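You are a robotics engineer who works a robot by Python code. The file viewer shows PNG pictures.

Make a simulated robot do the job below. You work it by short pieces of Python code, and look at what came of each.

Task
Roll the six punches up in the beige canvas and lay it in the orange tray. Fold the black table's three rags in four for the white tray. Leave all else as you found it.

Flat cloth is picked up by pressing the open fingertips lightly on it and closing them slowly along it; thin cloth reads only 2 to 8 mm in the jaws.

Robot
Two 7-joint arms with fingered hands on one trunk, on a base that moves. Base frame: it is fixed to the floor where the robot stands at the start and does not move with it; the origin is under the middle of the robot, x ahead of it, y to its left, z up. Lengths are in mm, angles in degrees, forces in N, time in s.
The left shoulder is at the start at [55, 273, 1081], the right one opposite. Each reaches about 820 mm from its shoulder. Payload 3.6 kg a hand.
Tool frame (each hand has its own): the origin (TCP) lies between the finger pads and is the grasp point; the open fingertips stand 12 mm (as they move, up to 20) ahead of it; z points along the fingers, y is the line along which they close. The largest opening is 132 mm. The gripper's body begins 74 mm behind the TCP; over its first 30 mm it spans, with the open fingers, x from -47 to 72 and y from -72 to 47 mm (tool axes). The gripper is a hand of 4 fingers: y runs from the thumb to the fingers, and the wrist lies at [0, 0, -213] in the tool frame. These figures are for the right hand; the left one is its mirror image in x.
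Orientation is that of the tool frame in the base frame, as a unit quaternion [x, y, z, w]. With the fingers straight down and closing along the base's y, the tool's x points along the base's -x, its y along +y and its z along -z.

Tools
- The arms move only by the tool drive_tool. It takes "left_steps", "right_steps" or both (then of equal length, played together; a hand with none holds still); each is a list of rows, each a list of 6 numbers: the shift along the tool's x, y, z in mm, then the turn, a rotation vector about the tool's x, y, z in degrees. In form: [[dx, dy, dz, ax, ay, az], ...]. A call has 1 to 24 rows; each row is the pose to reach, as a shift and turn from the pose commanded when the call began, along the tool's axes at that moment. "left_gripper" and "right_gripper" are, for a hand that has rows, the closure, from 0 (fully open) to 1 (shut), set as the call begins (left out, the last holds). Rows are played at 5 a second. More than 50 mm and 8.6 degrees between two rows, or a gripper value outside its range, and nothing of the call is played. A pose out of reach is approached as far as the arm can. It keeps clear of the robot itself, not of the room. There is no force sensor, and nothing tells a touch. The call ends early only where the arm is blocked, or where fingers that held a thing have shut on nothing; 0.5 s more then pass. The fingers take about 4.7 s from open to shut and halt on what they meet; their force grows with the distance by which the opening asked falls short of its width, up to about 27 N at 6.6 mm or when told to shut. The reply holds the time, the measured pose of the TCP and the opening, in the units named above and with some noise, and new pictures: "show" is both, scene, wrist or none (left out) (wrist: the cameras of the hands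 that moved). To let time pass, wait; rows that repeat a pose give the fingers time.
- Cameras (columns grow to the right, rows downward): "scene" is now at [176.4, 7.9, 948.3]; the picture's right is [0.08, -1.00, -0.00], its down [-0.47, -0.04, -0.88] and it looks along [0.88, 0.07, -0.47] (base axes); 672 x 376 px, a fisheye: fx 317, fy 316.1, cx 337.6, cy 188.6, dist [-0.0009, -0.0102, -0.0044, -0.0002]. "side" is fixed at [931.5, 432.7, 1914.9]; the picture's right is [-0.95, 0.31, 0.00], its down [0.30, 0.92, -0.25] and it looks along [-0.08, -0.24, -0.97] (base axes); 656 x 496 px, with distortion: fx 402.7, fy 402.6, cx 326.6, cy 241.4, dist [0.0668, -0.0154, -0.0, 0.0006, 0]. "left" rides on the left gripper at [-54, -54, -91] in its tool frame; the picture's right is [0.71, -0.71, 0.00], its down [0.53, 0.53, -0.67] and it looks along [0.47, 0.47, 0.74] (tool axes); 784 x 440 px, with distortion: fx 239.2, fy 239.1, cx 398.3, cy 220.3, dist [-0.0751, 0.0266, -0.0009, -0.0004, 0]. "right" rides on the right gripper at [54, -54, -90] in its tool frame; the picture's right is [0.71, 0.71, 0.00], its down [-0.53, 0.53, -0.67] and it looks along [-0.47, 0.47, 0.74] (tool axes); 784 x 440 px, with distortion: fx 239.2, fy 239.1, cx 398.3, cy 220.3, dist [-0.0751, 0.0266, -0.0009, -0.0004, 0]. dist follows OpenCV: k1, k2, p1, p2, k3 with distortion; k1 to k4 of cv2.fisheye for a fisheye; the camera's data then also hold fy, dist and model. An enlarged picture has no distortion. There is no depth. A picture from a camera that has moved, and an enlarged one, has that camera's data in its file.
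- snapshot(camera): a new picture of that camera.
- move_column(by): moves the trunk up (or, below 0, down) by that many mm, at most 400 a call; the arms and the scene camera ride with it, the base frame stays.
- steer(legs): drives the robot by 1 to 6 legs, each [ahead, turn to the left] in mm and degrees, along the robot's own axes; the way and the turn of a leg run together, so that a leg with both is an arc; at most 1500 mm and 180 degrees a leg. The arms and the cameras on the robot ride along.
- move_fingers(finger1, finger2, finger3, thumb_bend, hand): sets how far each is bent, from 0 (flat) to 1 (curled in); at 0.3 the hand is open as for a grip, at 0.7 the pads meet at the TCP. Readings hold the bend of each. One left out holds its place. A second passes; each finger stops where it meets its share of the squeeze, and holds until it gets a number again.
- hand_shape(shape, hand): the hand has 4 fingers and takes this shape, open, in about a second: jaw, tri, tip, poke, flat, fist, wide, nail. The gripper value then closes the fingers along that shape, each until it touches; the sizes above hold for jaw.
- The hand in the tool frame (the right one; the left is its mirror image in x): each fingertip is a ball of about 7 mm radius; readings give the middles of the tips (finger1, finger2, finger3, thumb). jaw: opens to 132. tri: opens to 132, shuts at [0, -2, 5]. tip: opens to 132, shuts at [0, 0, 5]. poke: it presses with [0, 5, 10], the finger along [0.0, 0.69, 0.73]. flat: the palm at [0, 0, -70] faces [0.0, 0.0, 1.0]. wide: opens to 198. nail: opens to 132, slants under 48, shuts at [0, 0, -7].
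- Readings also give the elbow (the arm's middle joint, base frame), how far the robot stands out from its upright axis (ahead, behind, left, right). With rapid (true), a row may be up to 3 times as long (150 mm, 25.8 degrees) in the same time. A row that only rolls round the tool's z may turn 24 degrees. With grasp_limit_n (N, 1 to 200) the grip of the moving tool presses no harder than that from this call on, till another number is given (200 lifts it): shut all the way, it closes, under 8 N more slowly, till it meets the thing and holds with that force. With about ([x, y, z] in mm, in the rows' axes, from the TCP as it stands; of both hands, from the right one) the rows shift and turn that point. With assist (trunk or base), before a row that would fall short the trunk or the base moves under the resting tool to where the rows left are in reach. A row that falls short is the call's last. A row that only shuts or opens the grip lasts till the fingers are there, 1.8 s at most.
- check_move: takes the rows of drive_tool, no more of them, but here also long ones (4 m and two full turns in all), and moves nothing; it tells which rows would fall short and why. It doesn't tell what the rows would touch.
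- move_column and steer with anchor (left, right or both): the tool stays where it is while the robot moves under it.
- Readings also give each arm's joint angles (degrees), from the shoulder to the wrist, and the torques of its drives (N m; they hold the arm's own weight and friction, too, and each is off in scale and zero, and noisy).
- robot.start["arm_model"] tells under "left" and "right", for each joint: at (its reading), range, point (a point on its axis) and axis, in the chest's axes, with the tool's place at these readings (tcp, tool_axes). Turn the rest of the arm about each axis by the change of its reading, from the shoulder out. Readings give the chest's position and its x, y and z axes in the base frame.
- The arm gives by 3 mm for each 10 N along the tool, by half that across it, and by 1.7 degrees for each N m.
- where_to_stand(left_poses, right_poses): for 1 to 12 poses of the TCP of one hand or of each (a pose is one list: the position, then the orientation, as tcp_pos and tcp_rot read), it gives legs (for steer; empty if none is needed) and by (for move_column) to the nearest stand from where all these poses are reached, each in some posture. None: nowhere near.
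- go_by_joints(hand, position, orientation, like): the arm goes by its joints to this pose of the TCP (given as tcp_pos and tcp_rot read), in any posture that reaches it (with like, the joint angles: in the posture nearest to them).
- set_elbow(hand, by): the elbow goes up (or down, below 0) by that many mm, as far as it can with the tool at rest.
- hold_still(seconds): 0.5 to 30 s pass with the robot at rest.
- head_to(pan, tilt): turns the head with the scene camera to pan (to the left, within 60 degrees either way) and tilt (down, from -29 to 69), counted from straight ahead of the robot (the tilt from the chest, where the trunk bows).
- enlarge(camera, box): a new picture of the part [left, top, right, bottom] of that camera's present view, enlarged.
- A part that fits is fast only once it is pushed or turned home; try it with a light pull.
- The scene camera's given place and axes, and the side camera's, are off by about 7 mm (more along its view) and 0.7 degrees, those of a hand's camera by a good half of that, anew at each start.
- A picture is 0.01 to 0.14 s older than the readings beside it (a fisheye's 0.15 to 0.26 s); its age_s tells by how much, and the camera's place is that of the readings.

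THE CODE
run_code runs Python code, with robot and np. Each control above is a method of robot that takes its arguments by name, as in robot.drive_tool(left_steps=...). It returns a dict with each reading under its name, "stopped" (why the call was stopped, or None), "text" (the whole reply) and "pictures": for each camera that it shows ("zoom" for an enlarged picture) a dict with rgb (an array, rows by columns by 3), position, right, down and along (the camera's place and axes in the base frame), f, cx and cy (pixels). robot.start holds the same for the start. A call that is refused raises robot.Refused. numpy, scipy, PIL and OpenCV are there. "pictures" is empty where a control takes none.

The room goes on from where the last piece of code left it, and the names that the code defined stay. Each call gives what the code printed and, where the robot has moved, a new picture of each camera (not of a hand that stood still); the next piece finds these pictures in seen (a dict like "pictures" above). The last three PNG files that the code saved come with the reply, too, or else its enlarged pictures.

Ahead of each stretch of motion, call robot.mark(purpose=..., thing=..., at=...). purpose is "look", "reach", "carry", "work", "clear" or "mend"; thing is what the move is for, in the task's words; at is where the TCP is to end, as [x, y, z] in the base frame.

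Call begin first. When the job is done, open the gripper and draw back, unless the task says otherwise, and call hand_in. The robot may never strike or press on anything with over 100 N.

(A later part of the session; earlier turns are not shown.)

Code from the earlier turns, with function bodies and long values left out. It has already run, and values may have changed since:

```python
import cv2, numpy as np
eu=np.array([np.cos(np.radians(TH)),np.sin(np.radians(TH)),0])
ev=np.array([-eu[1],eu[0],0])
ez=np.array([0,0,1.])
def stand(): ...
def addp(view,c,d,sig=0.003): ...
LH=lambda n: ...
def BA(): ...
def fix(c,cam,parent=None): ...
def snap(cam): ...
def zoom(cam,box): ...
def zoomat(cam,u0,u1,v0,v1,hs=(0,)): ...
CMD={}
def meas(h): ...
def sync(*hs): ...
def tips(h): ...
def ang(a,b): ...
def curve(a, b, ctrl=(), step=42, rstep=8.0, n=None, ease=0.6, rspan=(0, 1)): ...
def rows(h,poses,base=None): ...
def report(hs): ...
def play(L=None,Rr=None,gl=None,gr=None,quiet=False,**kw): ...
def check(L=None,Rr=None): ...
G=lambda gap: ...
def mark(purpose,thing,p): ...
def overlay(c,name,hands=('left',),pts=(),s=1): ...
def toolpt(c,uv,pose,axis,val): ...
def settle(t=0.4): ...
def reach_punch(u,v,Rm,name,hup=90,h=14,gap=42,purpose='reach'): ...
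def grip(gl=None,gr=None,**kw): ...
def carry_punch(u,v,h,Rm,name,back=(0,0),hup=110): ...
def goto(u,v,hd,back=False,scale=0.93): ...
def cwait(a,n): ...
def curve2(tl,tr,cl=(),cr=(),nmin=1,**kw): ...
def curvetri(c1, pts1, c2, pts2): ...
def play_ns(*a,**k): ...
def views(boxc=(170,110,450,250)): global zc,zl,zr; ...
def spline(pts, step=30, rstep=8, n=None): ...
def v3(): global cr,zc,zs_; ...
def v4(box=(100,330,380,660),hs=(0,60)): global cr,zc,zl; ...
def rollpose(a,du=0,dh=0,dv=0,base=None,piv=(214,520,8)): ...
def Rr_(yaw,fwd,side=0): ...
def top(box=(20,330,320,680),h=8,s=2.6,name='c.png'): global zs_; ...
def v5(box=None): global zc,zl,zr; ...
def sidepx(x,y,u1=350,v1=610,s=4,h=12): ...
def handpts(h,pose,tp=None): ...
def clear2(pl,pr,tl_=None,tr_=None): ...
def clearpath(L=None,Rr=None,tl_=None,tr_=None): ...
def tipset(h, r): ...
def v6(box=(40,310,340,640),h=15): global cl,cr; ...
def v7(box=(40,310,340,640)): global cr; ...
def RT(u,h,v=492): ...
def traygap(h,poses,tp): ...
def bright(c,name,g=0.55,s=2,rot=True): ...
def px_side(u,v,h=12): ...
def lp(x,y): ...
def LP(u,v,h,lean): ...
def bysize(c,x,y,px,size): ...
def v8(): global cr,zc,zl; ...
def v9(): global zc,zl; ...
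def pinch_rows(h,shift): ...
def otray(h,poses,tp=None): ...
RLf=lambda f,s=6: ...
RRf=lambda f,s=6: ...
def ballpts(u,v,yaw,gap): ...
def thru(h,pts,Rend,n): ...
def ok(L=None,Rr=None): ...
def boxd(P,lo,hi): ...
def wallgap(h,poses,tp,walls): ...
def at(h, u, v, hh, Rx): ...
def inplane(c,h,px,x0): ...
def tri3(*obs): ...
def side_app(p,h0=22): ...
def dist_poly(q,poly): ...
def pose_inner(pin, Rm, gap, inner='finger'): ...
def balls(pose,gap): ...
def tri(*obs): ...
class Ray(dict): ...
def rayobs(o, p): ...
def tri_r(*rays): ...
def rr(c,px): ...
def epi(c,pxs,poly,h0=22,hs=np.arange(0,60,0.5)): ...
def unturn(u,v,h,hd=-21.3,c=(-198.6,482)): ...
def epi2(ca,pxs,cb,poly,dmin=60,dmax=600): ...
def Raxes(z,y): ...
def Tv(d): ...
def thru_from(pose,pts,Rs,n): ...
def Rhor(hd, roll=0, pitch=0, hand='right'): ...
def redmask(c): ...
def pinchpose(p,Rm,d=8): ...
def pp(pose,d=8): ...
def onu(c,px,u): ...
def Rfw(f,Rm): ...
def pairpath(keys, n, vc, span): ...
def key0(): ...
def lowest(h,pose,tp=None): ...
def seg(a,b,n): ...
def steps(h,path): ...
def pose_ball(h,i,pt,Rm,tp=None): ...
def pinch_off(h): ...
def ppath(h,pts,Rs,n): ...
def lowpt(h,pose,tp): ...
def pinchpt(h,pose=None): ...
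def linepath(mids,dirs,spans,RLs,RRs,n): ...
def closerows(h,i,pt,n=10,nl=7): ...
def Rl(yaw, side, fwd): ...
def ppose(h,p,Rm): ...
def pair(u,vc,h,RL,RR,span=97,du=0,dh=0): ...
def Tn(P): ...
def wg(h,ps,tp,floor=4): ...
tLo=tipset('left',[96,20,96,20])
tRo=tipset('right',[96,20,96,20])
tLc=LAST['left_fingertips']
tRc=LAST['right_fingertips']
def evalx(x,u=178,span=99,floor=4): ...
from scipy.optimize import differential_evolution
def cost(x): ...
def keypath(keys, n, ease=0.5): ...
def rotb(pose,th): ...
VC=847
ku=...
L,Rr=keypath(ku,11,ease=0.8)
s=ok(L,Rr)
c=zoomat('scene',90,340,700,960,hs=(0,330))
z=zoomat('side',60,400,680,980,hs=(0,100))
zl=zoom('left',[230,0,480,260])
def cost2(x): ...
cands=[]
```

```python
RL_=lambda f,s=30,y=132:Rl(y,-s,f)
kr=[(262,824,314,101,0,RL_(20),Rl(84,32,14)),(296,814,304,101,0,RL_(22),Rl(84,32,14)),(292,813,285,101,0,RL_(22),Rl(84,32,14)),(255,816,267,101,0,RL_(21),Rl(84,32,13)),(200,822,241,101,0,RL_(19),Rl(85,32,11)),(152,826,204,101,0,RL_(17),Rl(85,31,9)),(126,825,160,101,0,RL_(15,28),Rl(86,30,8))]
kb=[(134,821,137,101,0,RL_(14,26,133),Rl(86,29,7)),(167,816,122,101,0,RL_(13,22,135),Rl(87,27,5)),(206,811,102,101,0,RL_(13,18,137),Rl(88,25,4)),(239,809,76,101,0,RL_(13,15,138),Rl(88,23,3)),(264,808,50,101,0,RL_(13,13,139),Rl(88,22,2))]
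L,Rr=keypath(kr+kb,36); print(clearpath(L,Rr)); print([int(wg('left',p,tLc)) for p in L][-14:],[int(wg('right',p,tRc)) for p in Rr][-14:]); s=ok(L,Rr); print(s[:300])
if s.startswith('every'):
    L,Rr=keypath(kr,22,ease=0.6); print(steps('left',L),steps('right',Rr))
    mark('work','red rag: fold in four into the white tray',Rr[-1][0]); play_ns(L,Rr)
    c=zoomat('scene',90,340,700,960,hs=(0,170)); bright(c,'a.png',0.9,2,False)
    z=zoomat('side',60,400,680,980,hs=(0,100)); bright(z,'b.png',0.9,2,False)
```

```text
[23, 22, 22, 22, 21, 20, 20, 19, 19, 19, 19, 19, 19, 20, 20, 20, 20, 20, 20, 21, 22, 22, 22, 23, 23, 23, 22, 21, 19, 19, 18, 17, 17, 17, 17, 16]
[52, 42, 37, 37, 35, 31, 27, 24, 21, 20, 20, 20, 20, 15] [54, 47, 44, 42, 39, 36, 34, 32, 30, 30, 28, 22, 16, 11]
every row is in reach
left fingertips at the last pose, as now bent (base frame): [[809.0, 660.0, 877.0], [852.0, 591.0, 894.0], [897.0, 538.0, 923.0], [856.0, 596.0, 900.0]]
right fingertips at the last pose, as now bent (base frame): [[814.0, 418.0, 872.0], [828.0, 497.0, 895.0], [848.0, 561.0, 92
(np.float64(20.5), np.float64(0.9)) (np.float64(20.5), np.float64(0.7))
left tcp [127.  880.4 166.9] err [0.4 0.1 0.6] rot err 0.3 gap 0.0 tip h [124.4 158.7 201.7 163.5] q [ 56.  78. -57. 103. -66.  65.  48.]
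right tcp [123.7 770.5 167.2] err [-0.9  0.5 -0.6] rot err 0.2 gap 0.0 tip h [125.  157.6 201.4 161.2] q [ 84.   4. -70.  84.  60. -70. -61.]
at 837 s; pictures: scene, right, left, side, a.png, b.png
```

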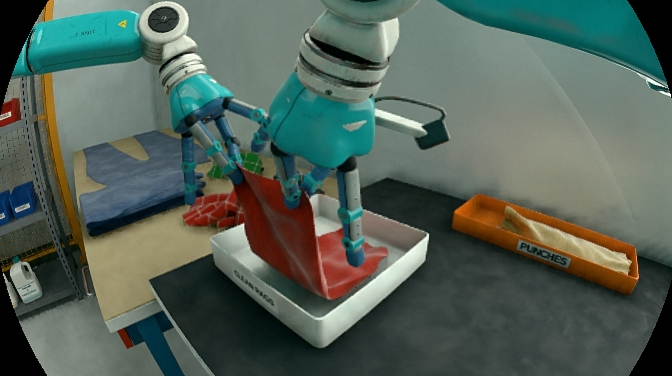

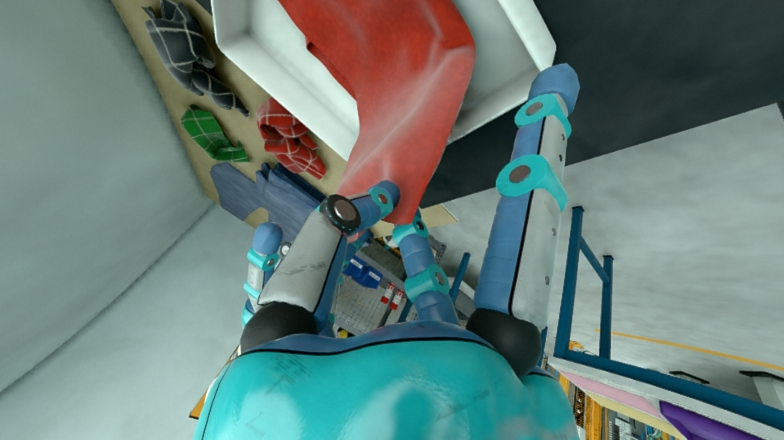

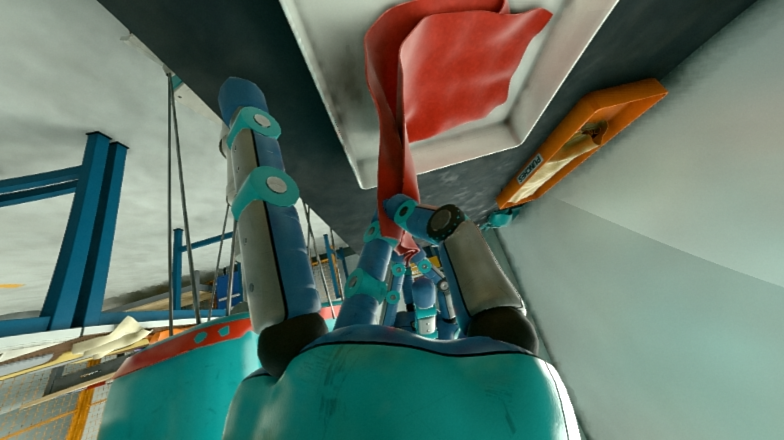

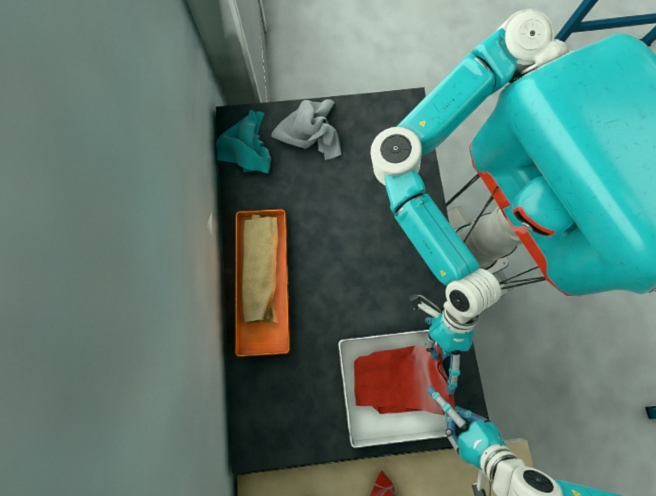

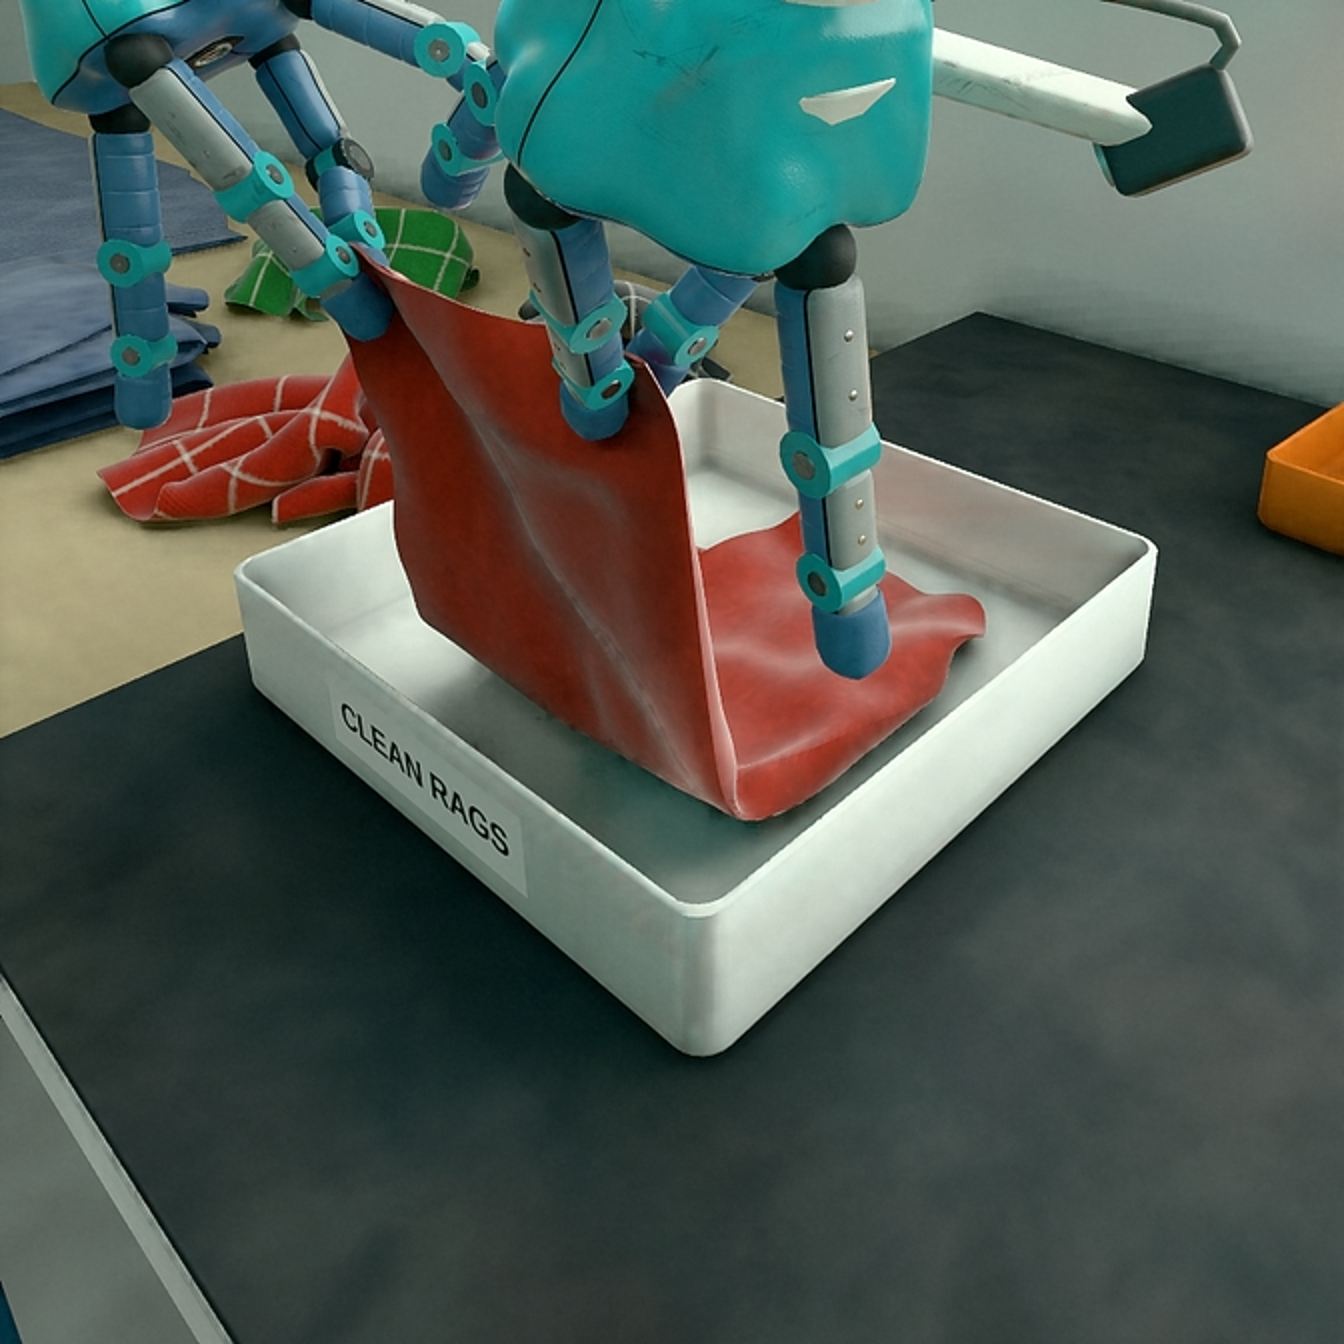

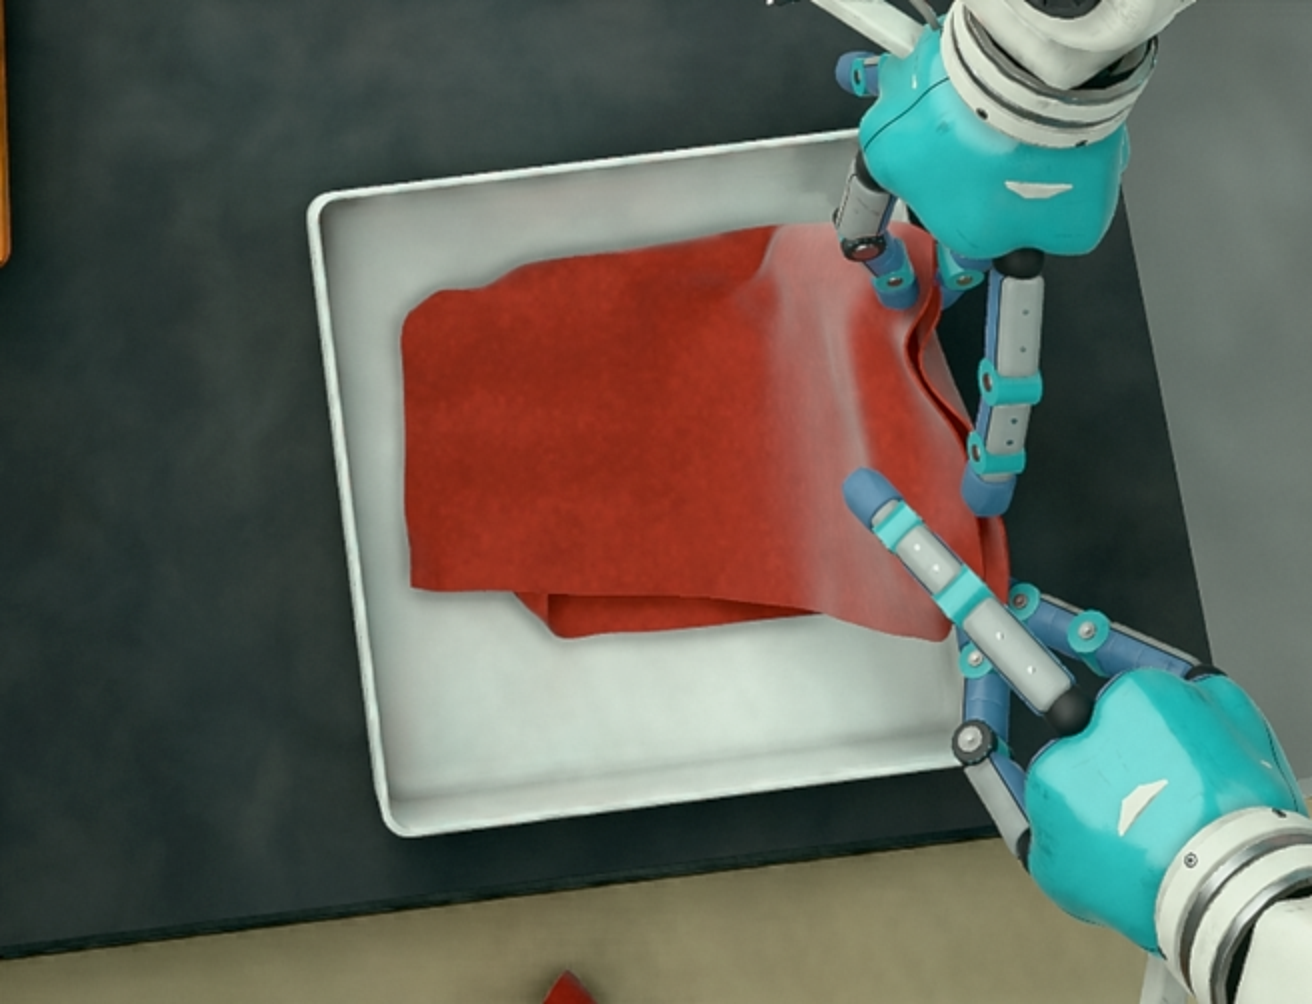

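```python
top(box=(130,340,720,930),h=8,s=5,name='a.png')
zl=zoom('left',[400,0,600,110]); bright(zl,'b.png',0.8,2,False)
zr=zoom('right',[230,0,490,150]); bright(zr,'c.png',0.8,2,False)
```

```text
at 838 s; pictures: a.png, b.png, c.png
```

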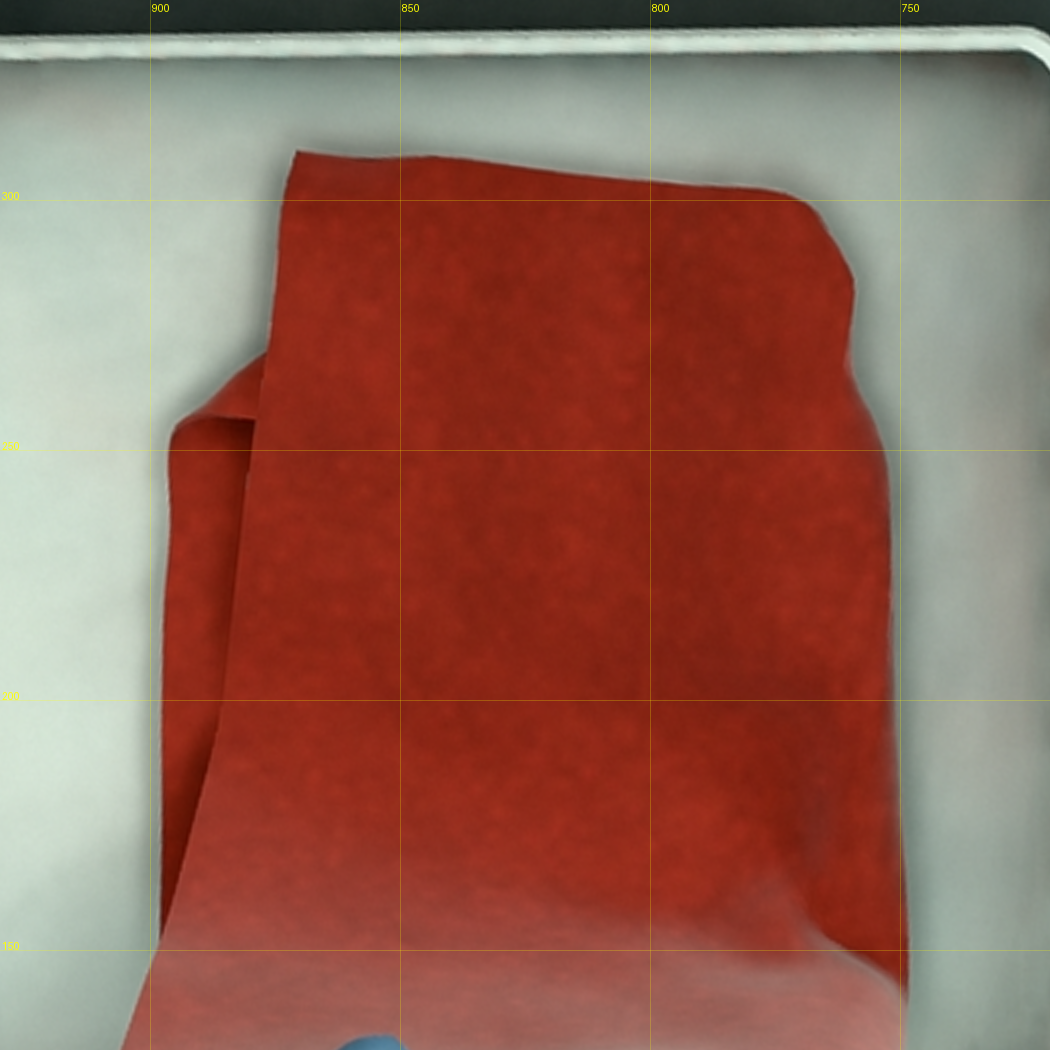

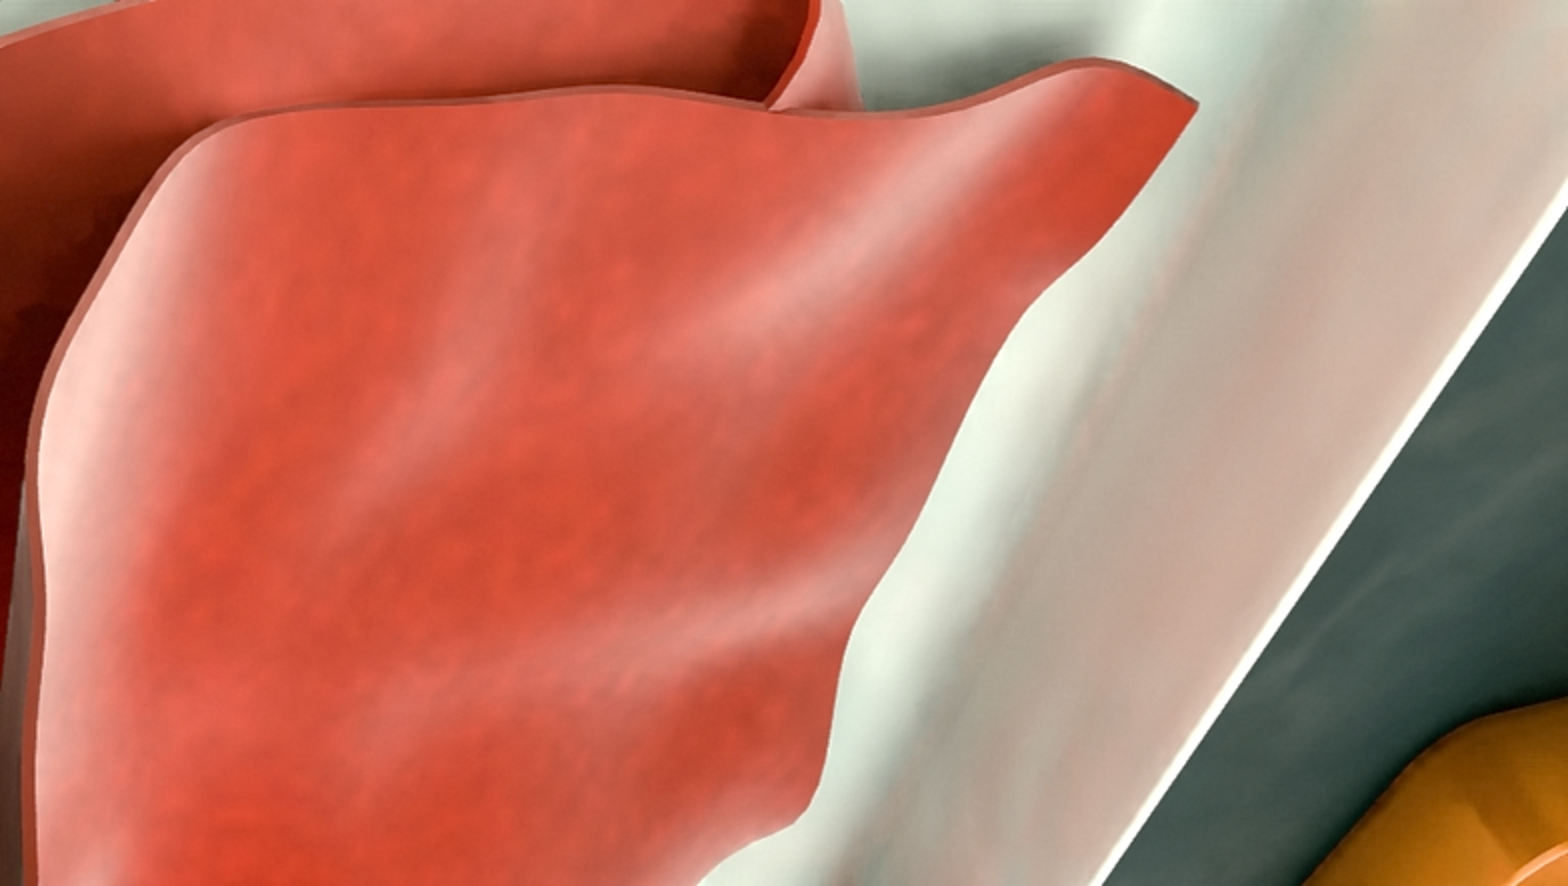

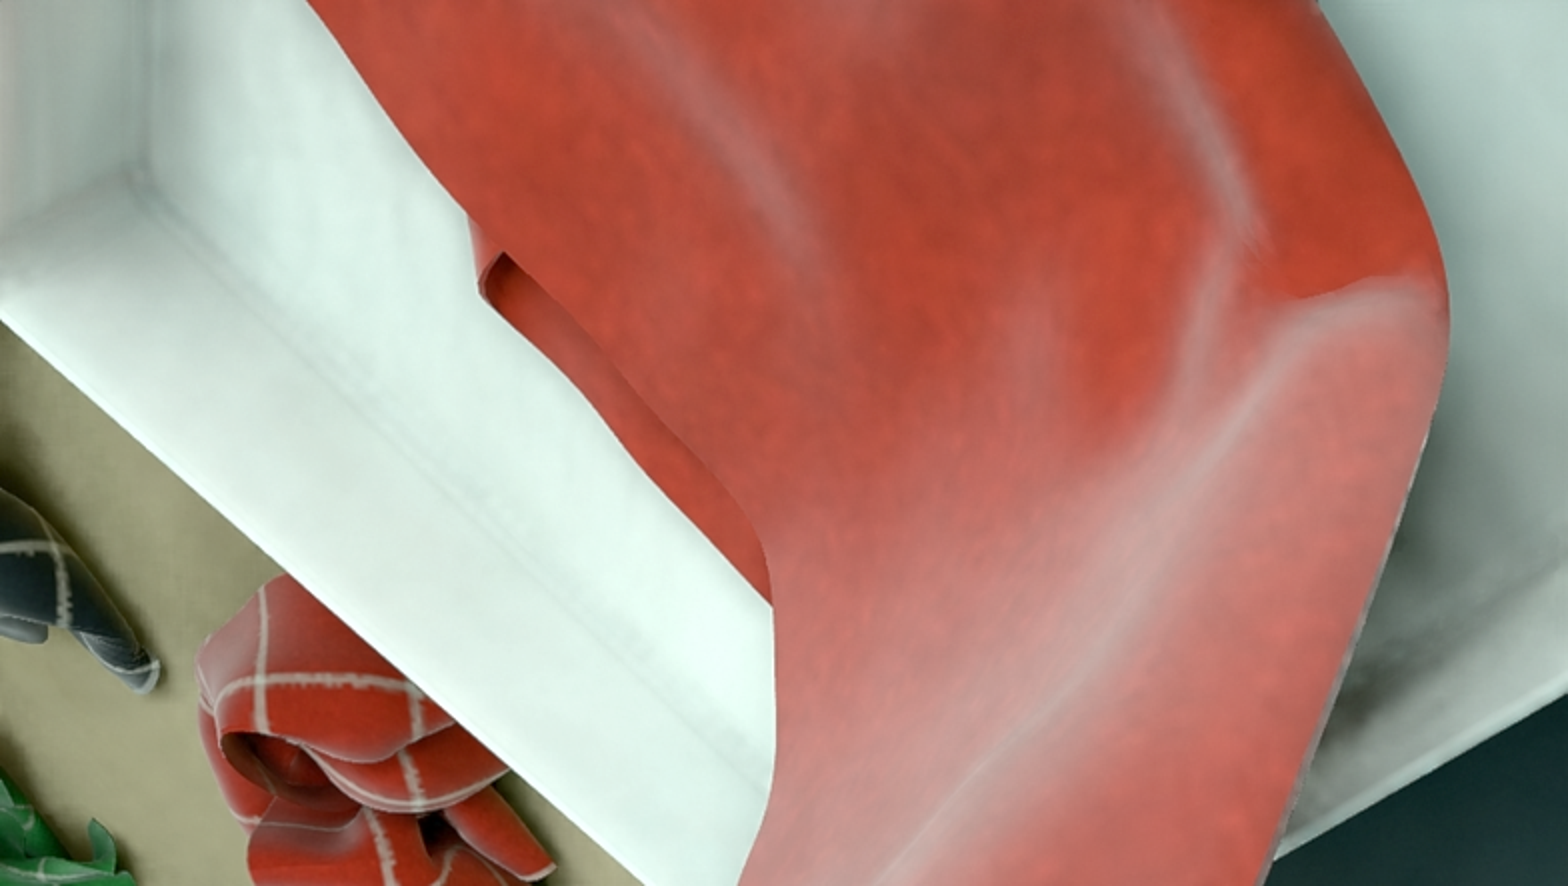

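```python
def cost2(x):
    c,wl,wr=evalx(x,u=283,span=101); yl,yr,sl,sr,fl,fr,vc,h=x
    return h+0.15*(abs(yl-125)+abs(yr-88))+0.15*(fl+fr)+5*(max(0,12-c)+max(0,9-wl)+max(0,9-wr))+0.8*abs(vc-817)
for seed in (2,3):
    r=differential_evolution(cost2,[(115,142),(75,110),(5,45),(20,45),(10,45),(0,25),(805,822),(25,100)],popsize=7,maxiter=50,seed=seed,polish=False,tol=1e-4)
    yl,yr,sl,sr,fl,fr,vc,h=r.x; a,b=pair(283,vc,h,Rl(yl,-sl,fl),Rl(yr,sr,fr),101)
    print(np.round(r.x,0),round(r.fun,1),np.round(evalx(r.x,u=283,span=101),1),ok([a],[b])[:120].replace('\n',' '))
```

```text
[142.  87.  16.  20.  11.   2. 813.  45.] 52.8 [14.4  9.   9.1] right hand would fall short: row 1 (row 1: the arm would meet the robot's body; short by 8.0 mm and 0.0 degrees; the las
[141.  88.  14.  21.  11.   1. 813.  46.] 53.8 [13.7  9.1  9.6] right hand would fall short: row 1 (row 1: the arm would meet the robot's body; short by 6.0 mm and 0.0 degrees; the las
at 838 s; pictures: scene, side
```

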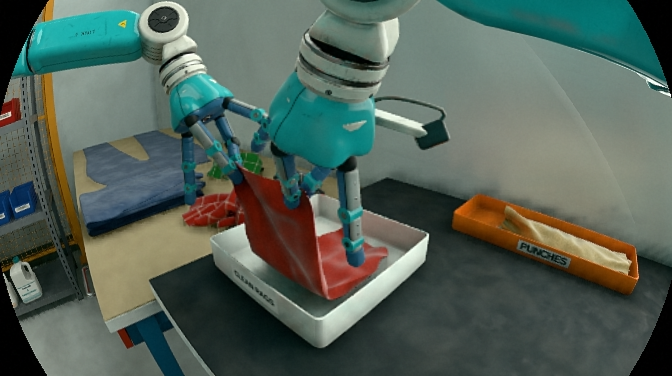

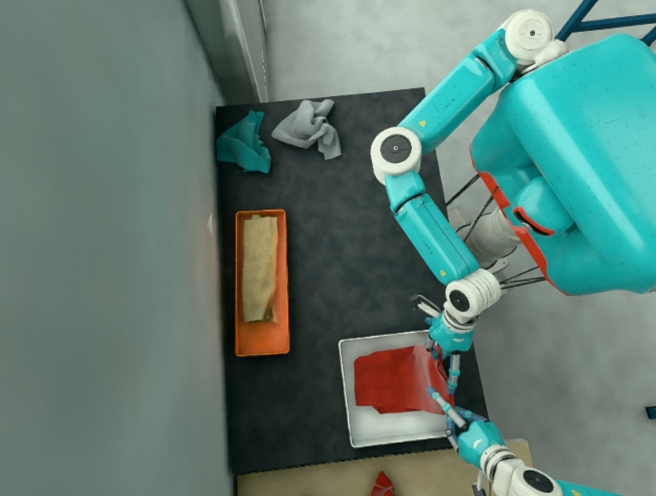

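```python
kb=[(148,821,138,101,0,RL_(14,26,133),Rl(86,29,7)),(190,818,128,101,0,RL_(13,22,136),Rl(87,28,5)),(232,815,110,101,0,RL_(12,18,138),Rl(87,27,4)),(264,813,83,101,0,RL_(11,15,140),Rl(87,26,3)),(283,812,52,101,0,RL_(11,13,141),Rl(87,25,2))]
L,Rr=keypath(kb,11,ease=0.6); print(steps('left',L),steps('right',Rr),clearpath(L,Rr)); print([int(wg('left',p,tLc)) for p in L],[int(wg('right',p,tRc)) for p in Rr],wg('left',L[-1],tLo),wg('right',Rr[-1],tRo),clear2(L[-1],Rr[-1],tLo,tRo)[0]); s=ok(L,Rr); print(s[:300])
if s.startswith('every'):
    mark('work','red rag: fold in four into the white tray',Rr[-1][0]); play_ns(L,Rr)
    c=zoomat('scene',90,340,700,960,hs=(0,100)); bright(c,'a.png',0.9,2,False)
    top(box=(90,350,690,960),h=15,s=4,name='b.png')
```

```text
(np.float64(24.0), np.float64(2.7)) (np.float64(24.0), np.float64(1.0)) [22, 22, 23, 24, 23, 22, 20, 19, 18, 18, 18]
[59, 49, 43, 44, 42, 36, 29, 22, 18, 18, 18] [62, 54, 48, 46, 43, 37, 30, 25, 25, 17, 9] 9.549135543229227 12.449741180304159 14.04570628851269
every row is in reach
left fingertips at the last pose, as now bent (base frame): [[826.0, 659.0, 881.0], [872.0, 591.0, 896.0], [920.0, 539.0, 923.0], [876.0, 596.0, 901.0]]
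right fingertips at the last pose, as now bent (base frame): [[832.0, 419.0, 870.0], [847.0, 497.0, 897.0], [868.0, 559.0, 93
left tcp [283.3 866.4  59.9] err [-0.3  0.4  1.3] rot err 0.0 gap 0.0 tip h [35.8 50.4 77.6 56.2] q [ 68.  43. -70.  63. -87.  67.  59.]
right tcp [281.9 757.9  60.1] err [-0.5  0.2 -0.1] rot err 0.3 gap 0.0 tip h [24.1 50.5 88.5 53.3] q [  77.   -2.  -66.   39.   76.  -59. -106.]
at 842 s; pictures: scene, right, left, side, a.png, b.png
```

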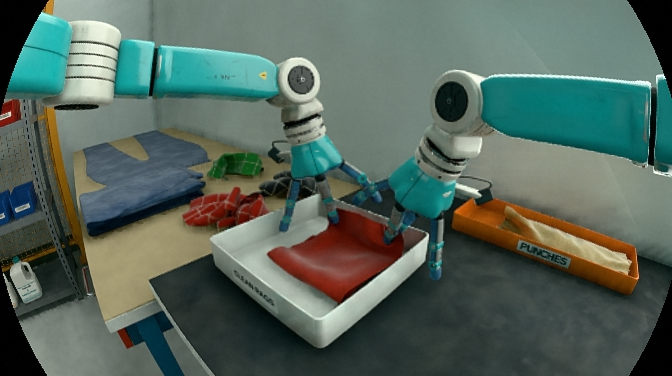

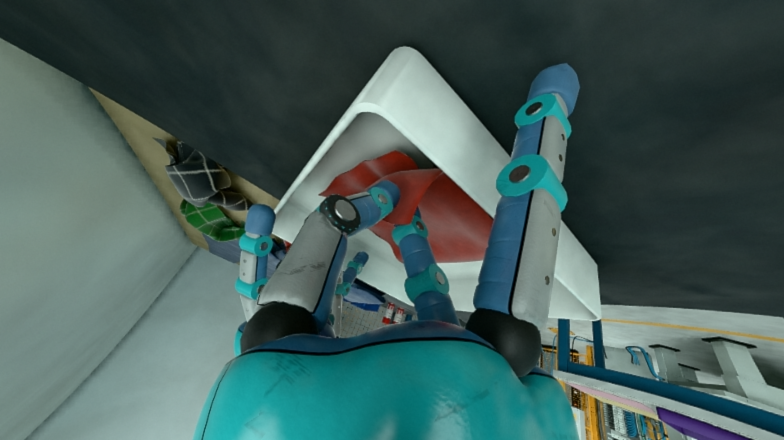

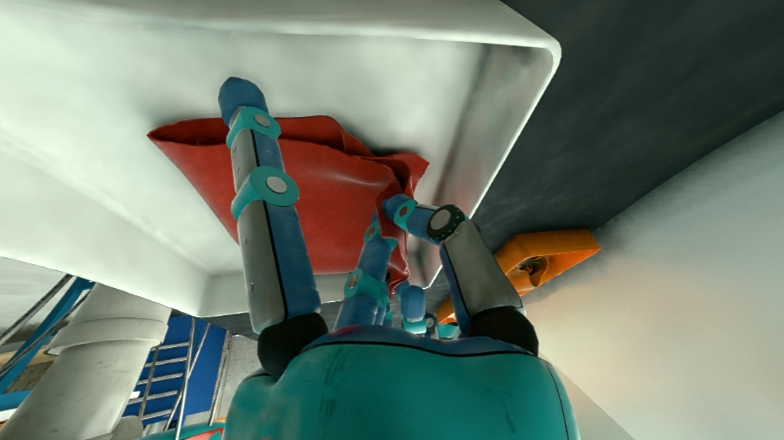

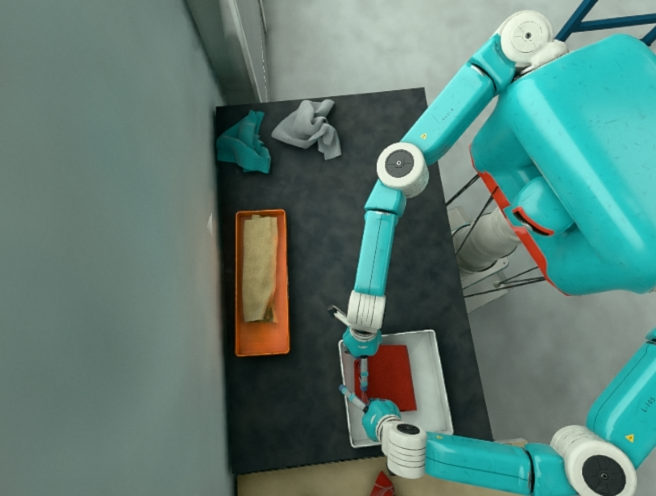

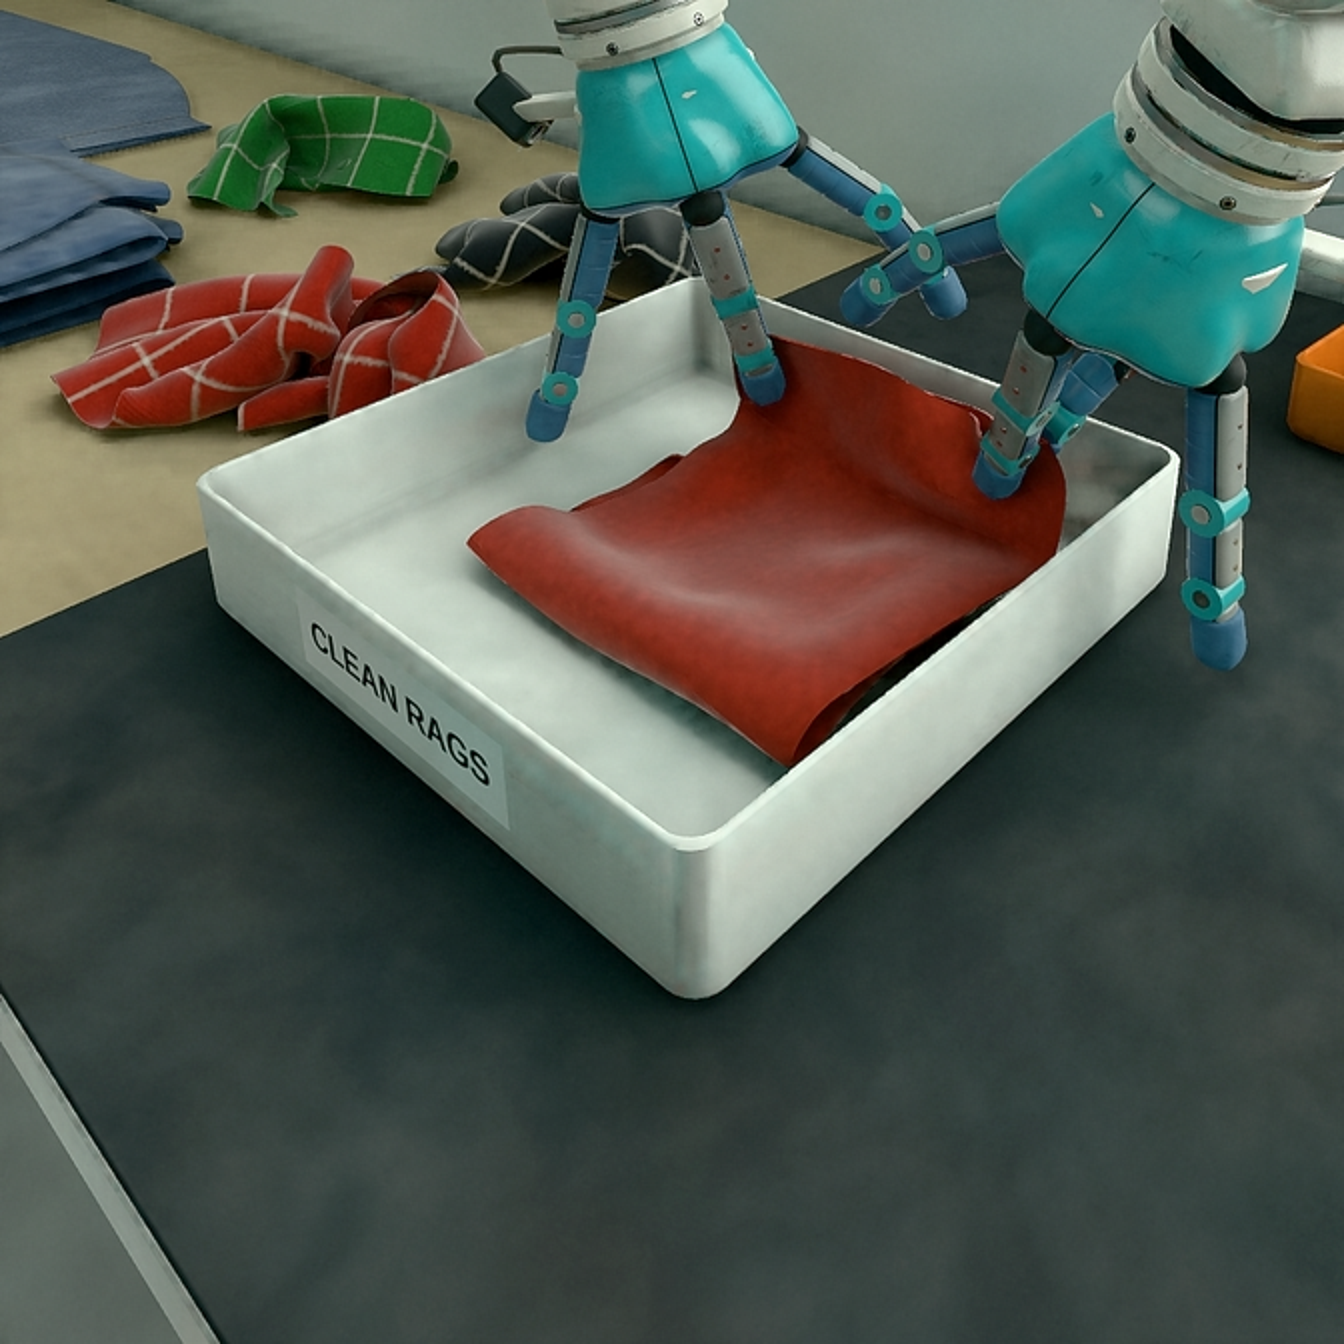

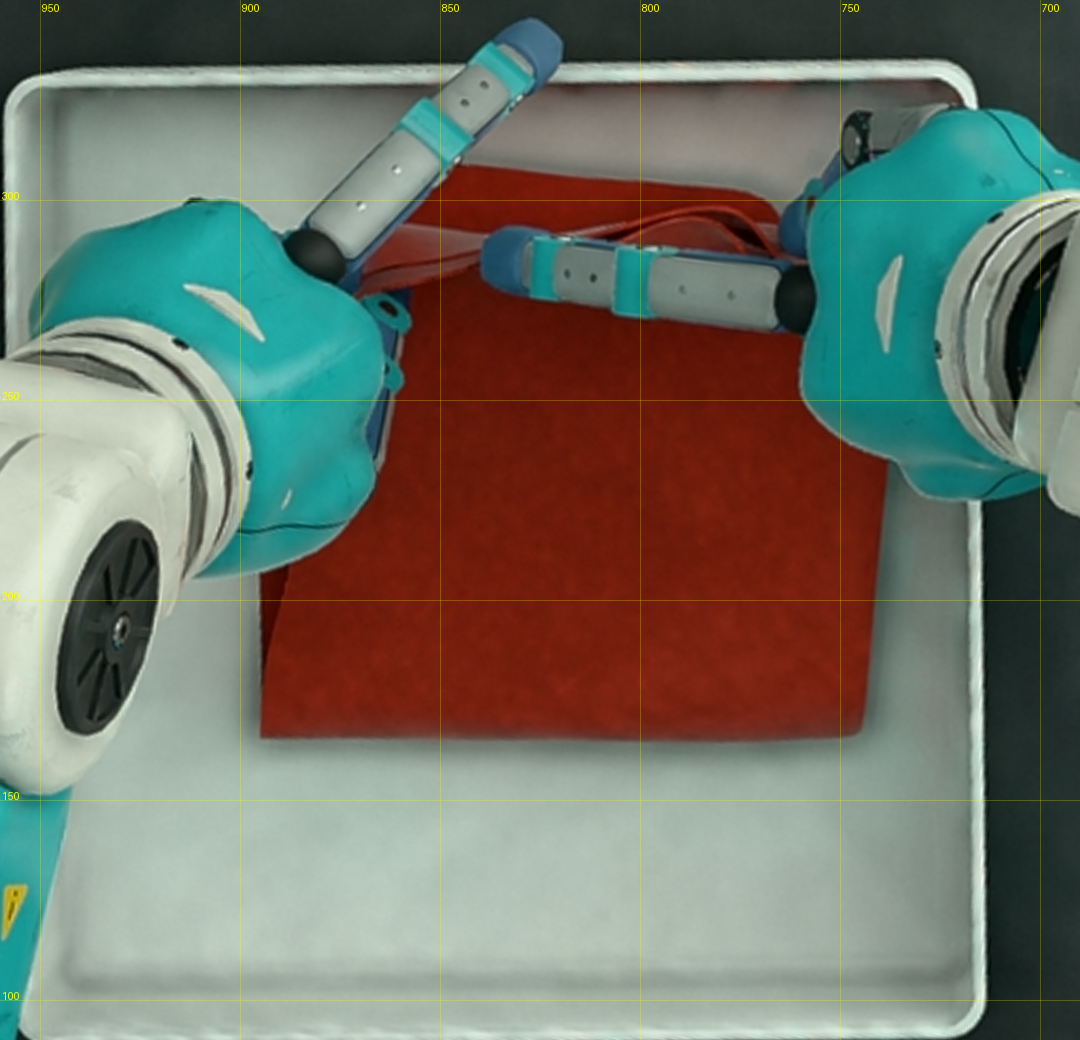

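```python
def shift(pose,du,dv,dh): return (pose[0]+eu*du+ev*dv+ez*dh,pose[1])
dl=[(0,0,0),(0,0,0),(1,0,0),(4,0,2),(9,0,7),(15,0,16),(20,2,32),(20,8,55),(12,18,80),(0,30,100),(-8,36,108)]
L=[shift(CMD['left'],a,b,c_) for a,b,c_ in dl]; Rr=[shift(CMD['right'],a,-1.6*b,c_) for a,b,c_ in dl]
tL3=tipset('left',[96,23,96,23]); tR3=tipset('right',[96,23,96,23])
print(clearpath(L,Rr,tL3,tR3),[int(wg('left',p,tL3)) for p in L],[int(wg('right',p,tR3)) for p in Rr]); s=ok(L,Rr); print(s[:300])
```

```text
[14, 14, 14, 14, 14, 14, 15, 23, 39, 63, 75] [9, 9, 9, 9, 9, 10, 18, 37, 61, 81, 90] [12, 12, 11, 11, 11, 14, 28, 51, 76, 96, 104]
every row is in reach
left fingertips at the last pose, as now bent (base frame): [[826.0, 696.0, 989.0], [871.0, 627.0, 1004.0], [920.0, 576.0, 1031.0], [876.0, 633.0, 1009.0]]
right fingertips at the last pose, as now bent (base frame): [[812.0, 364.0, 978.0], [827.0, 442.0, 1005.0], [848.0, 504.0
at 842 s; pictures: scene, side
```

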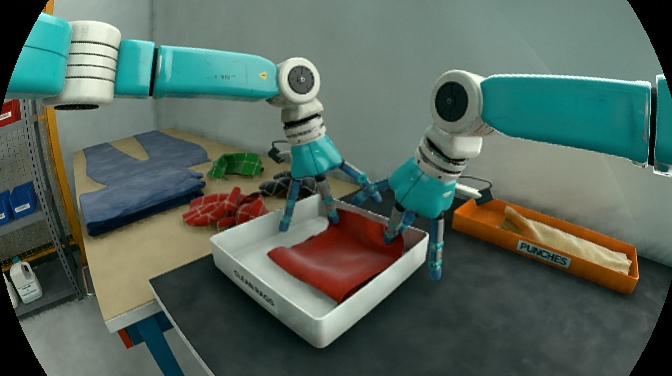

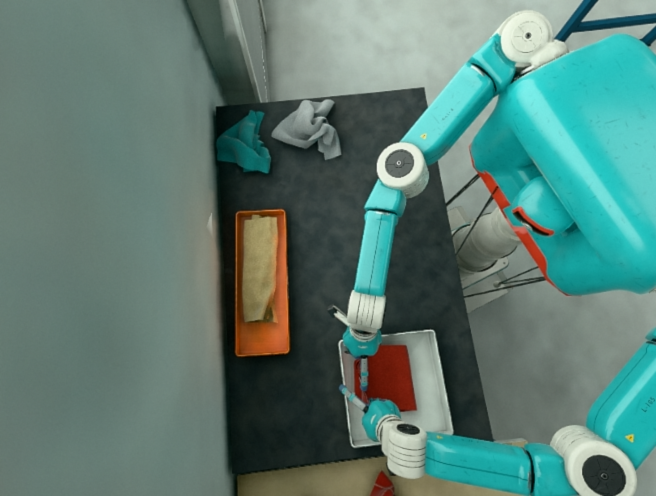

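```python
mark('clear','red rag',Rr[-1][0]); play_ns(L[1:],Rr[1:],gl=G(32),gr=G(32))
c=zoomat('scene',90,340,700,960,hs=(0,60)); bright(c,'a.png',0.9,2,False)
top(box=(90,350,690,960),h=15,s=4,name='b.png')
```

```text
left tcp [276.1 902.2 167.8] err [0.4 0.2 1.2] rot err 0.1 gap 31.6 tip h [148.2 164.  204.2 161.8] q [ 76.  51. -66.  66. -82.  77.  58.]
right tcp [273.9 699.7 168.1] err [-0.5 -0.4 -0.1] rot err 0.3 gap 32.8 tip h [135.4 163.4 209.9 163.6] q [ 80.  17. -63.  72.  77. -70. -89.]
at 845 s; pictures: scene, right, left, side, a.png, b.png
```

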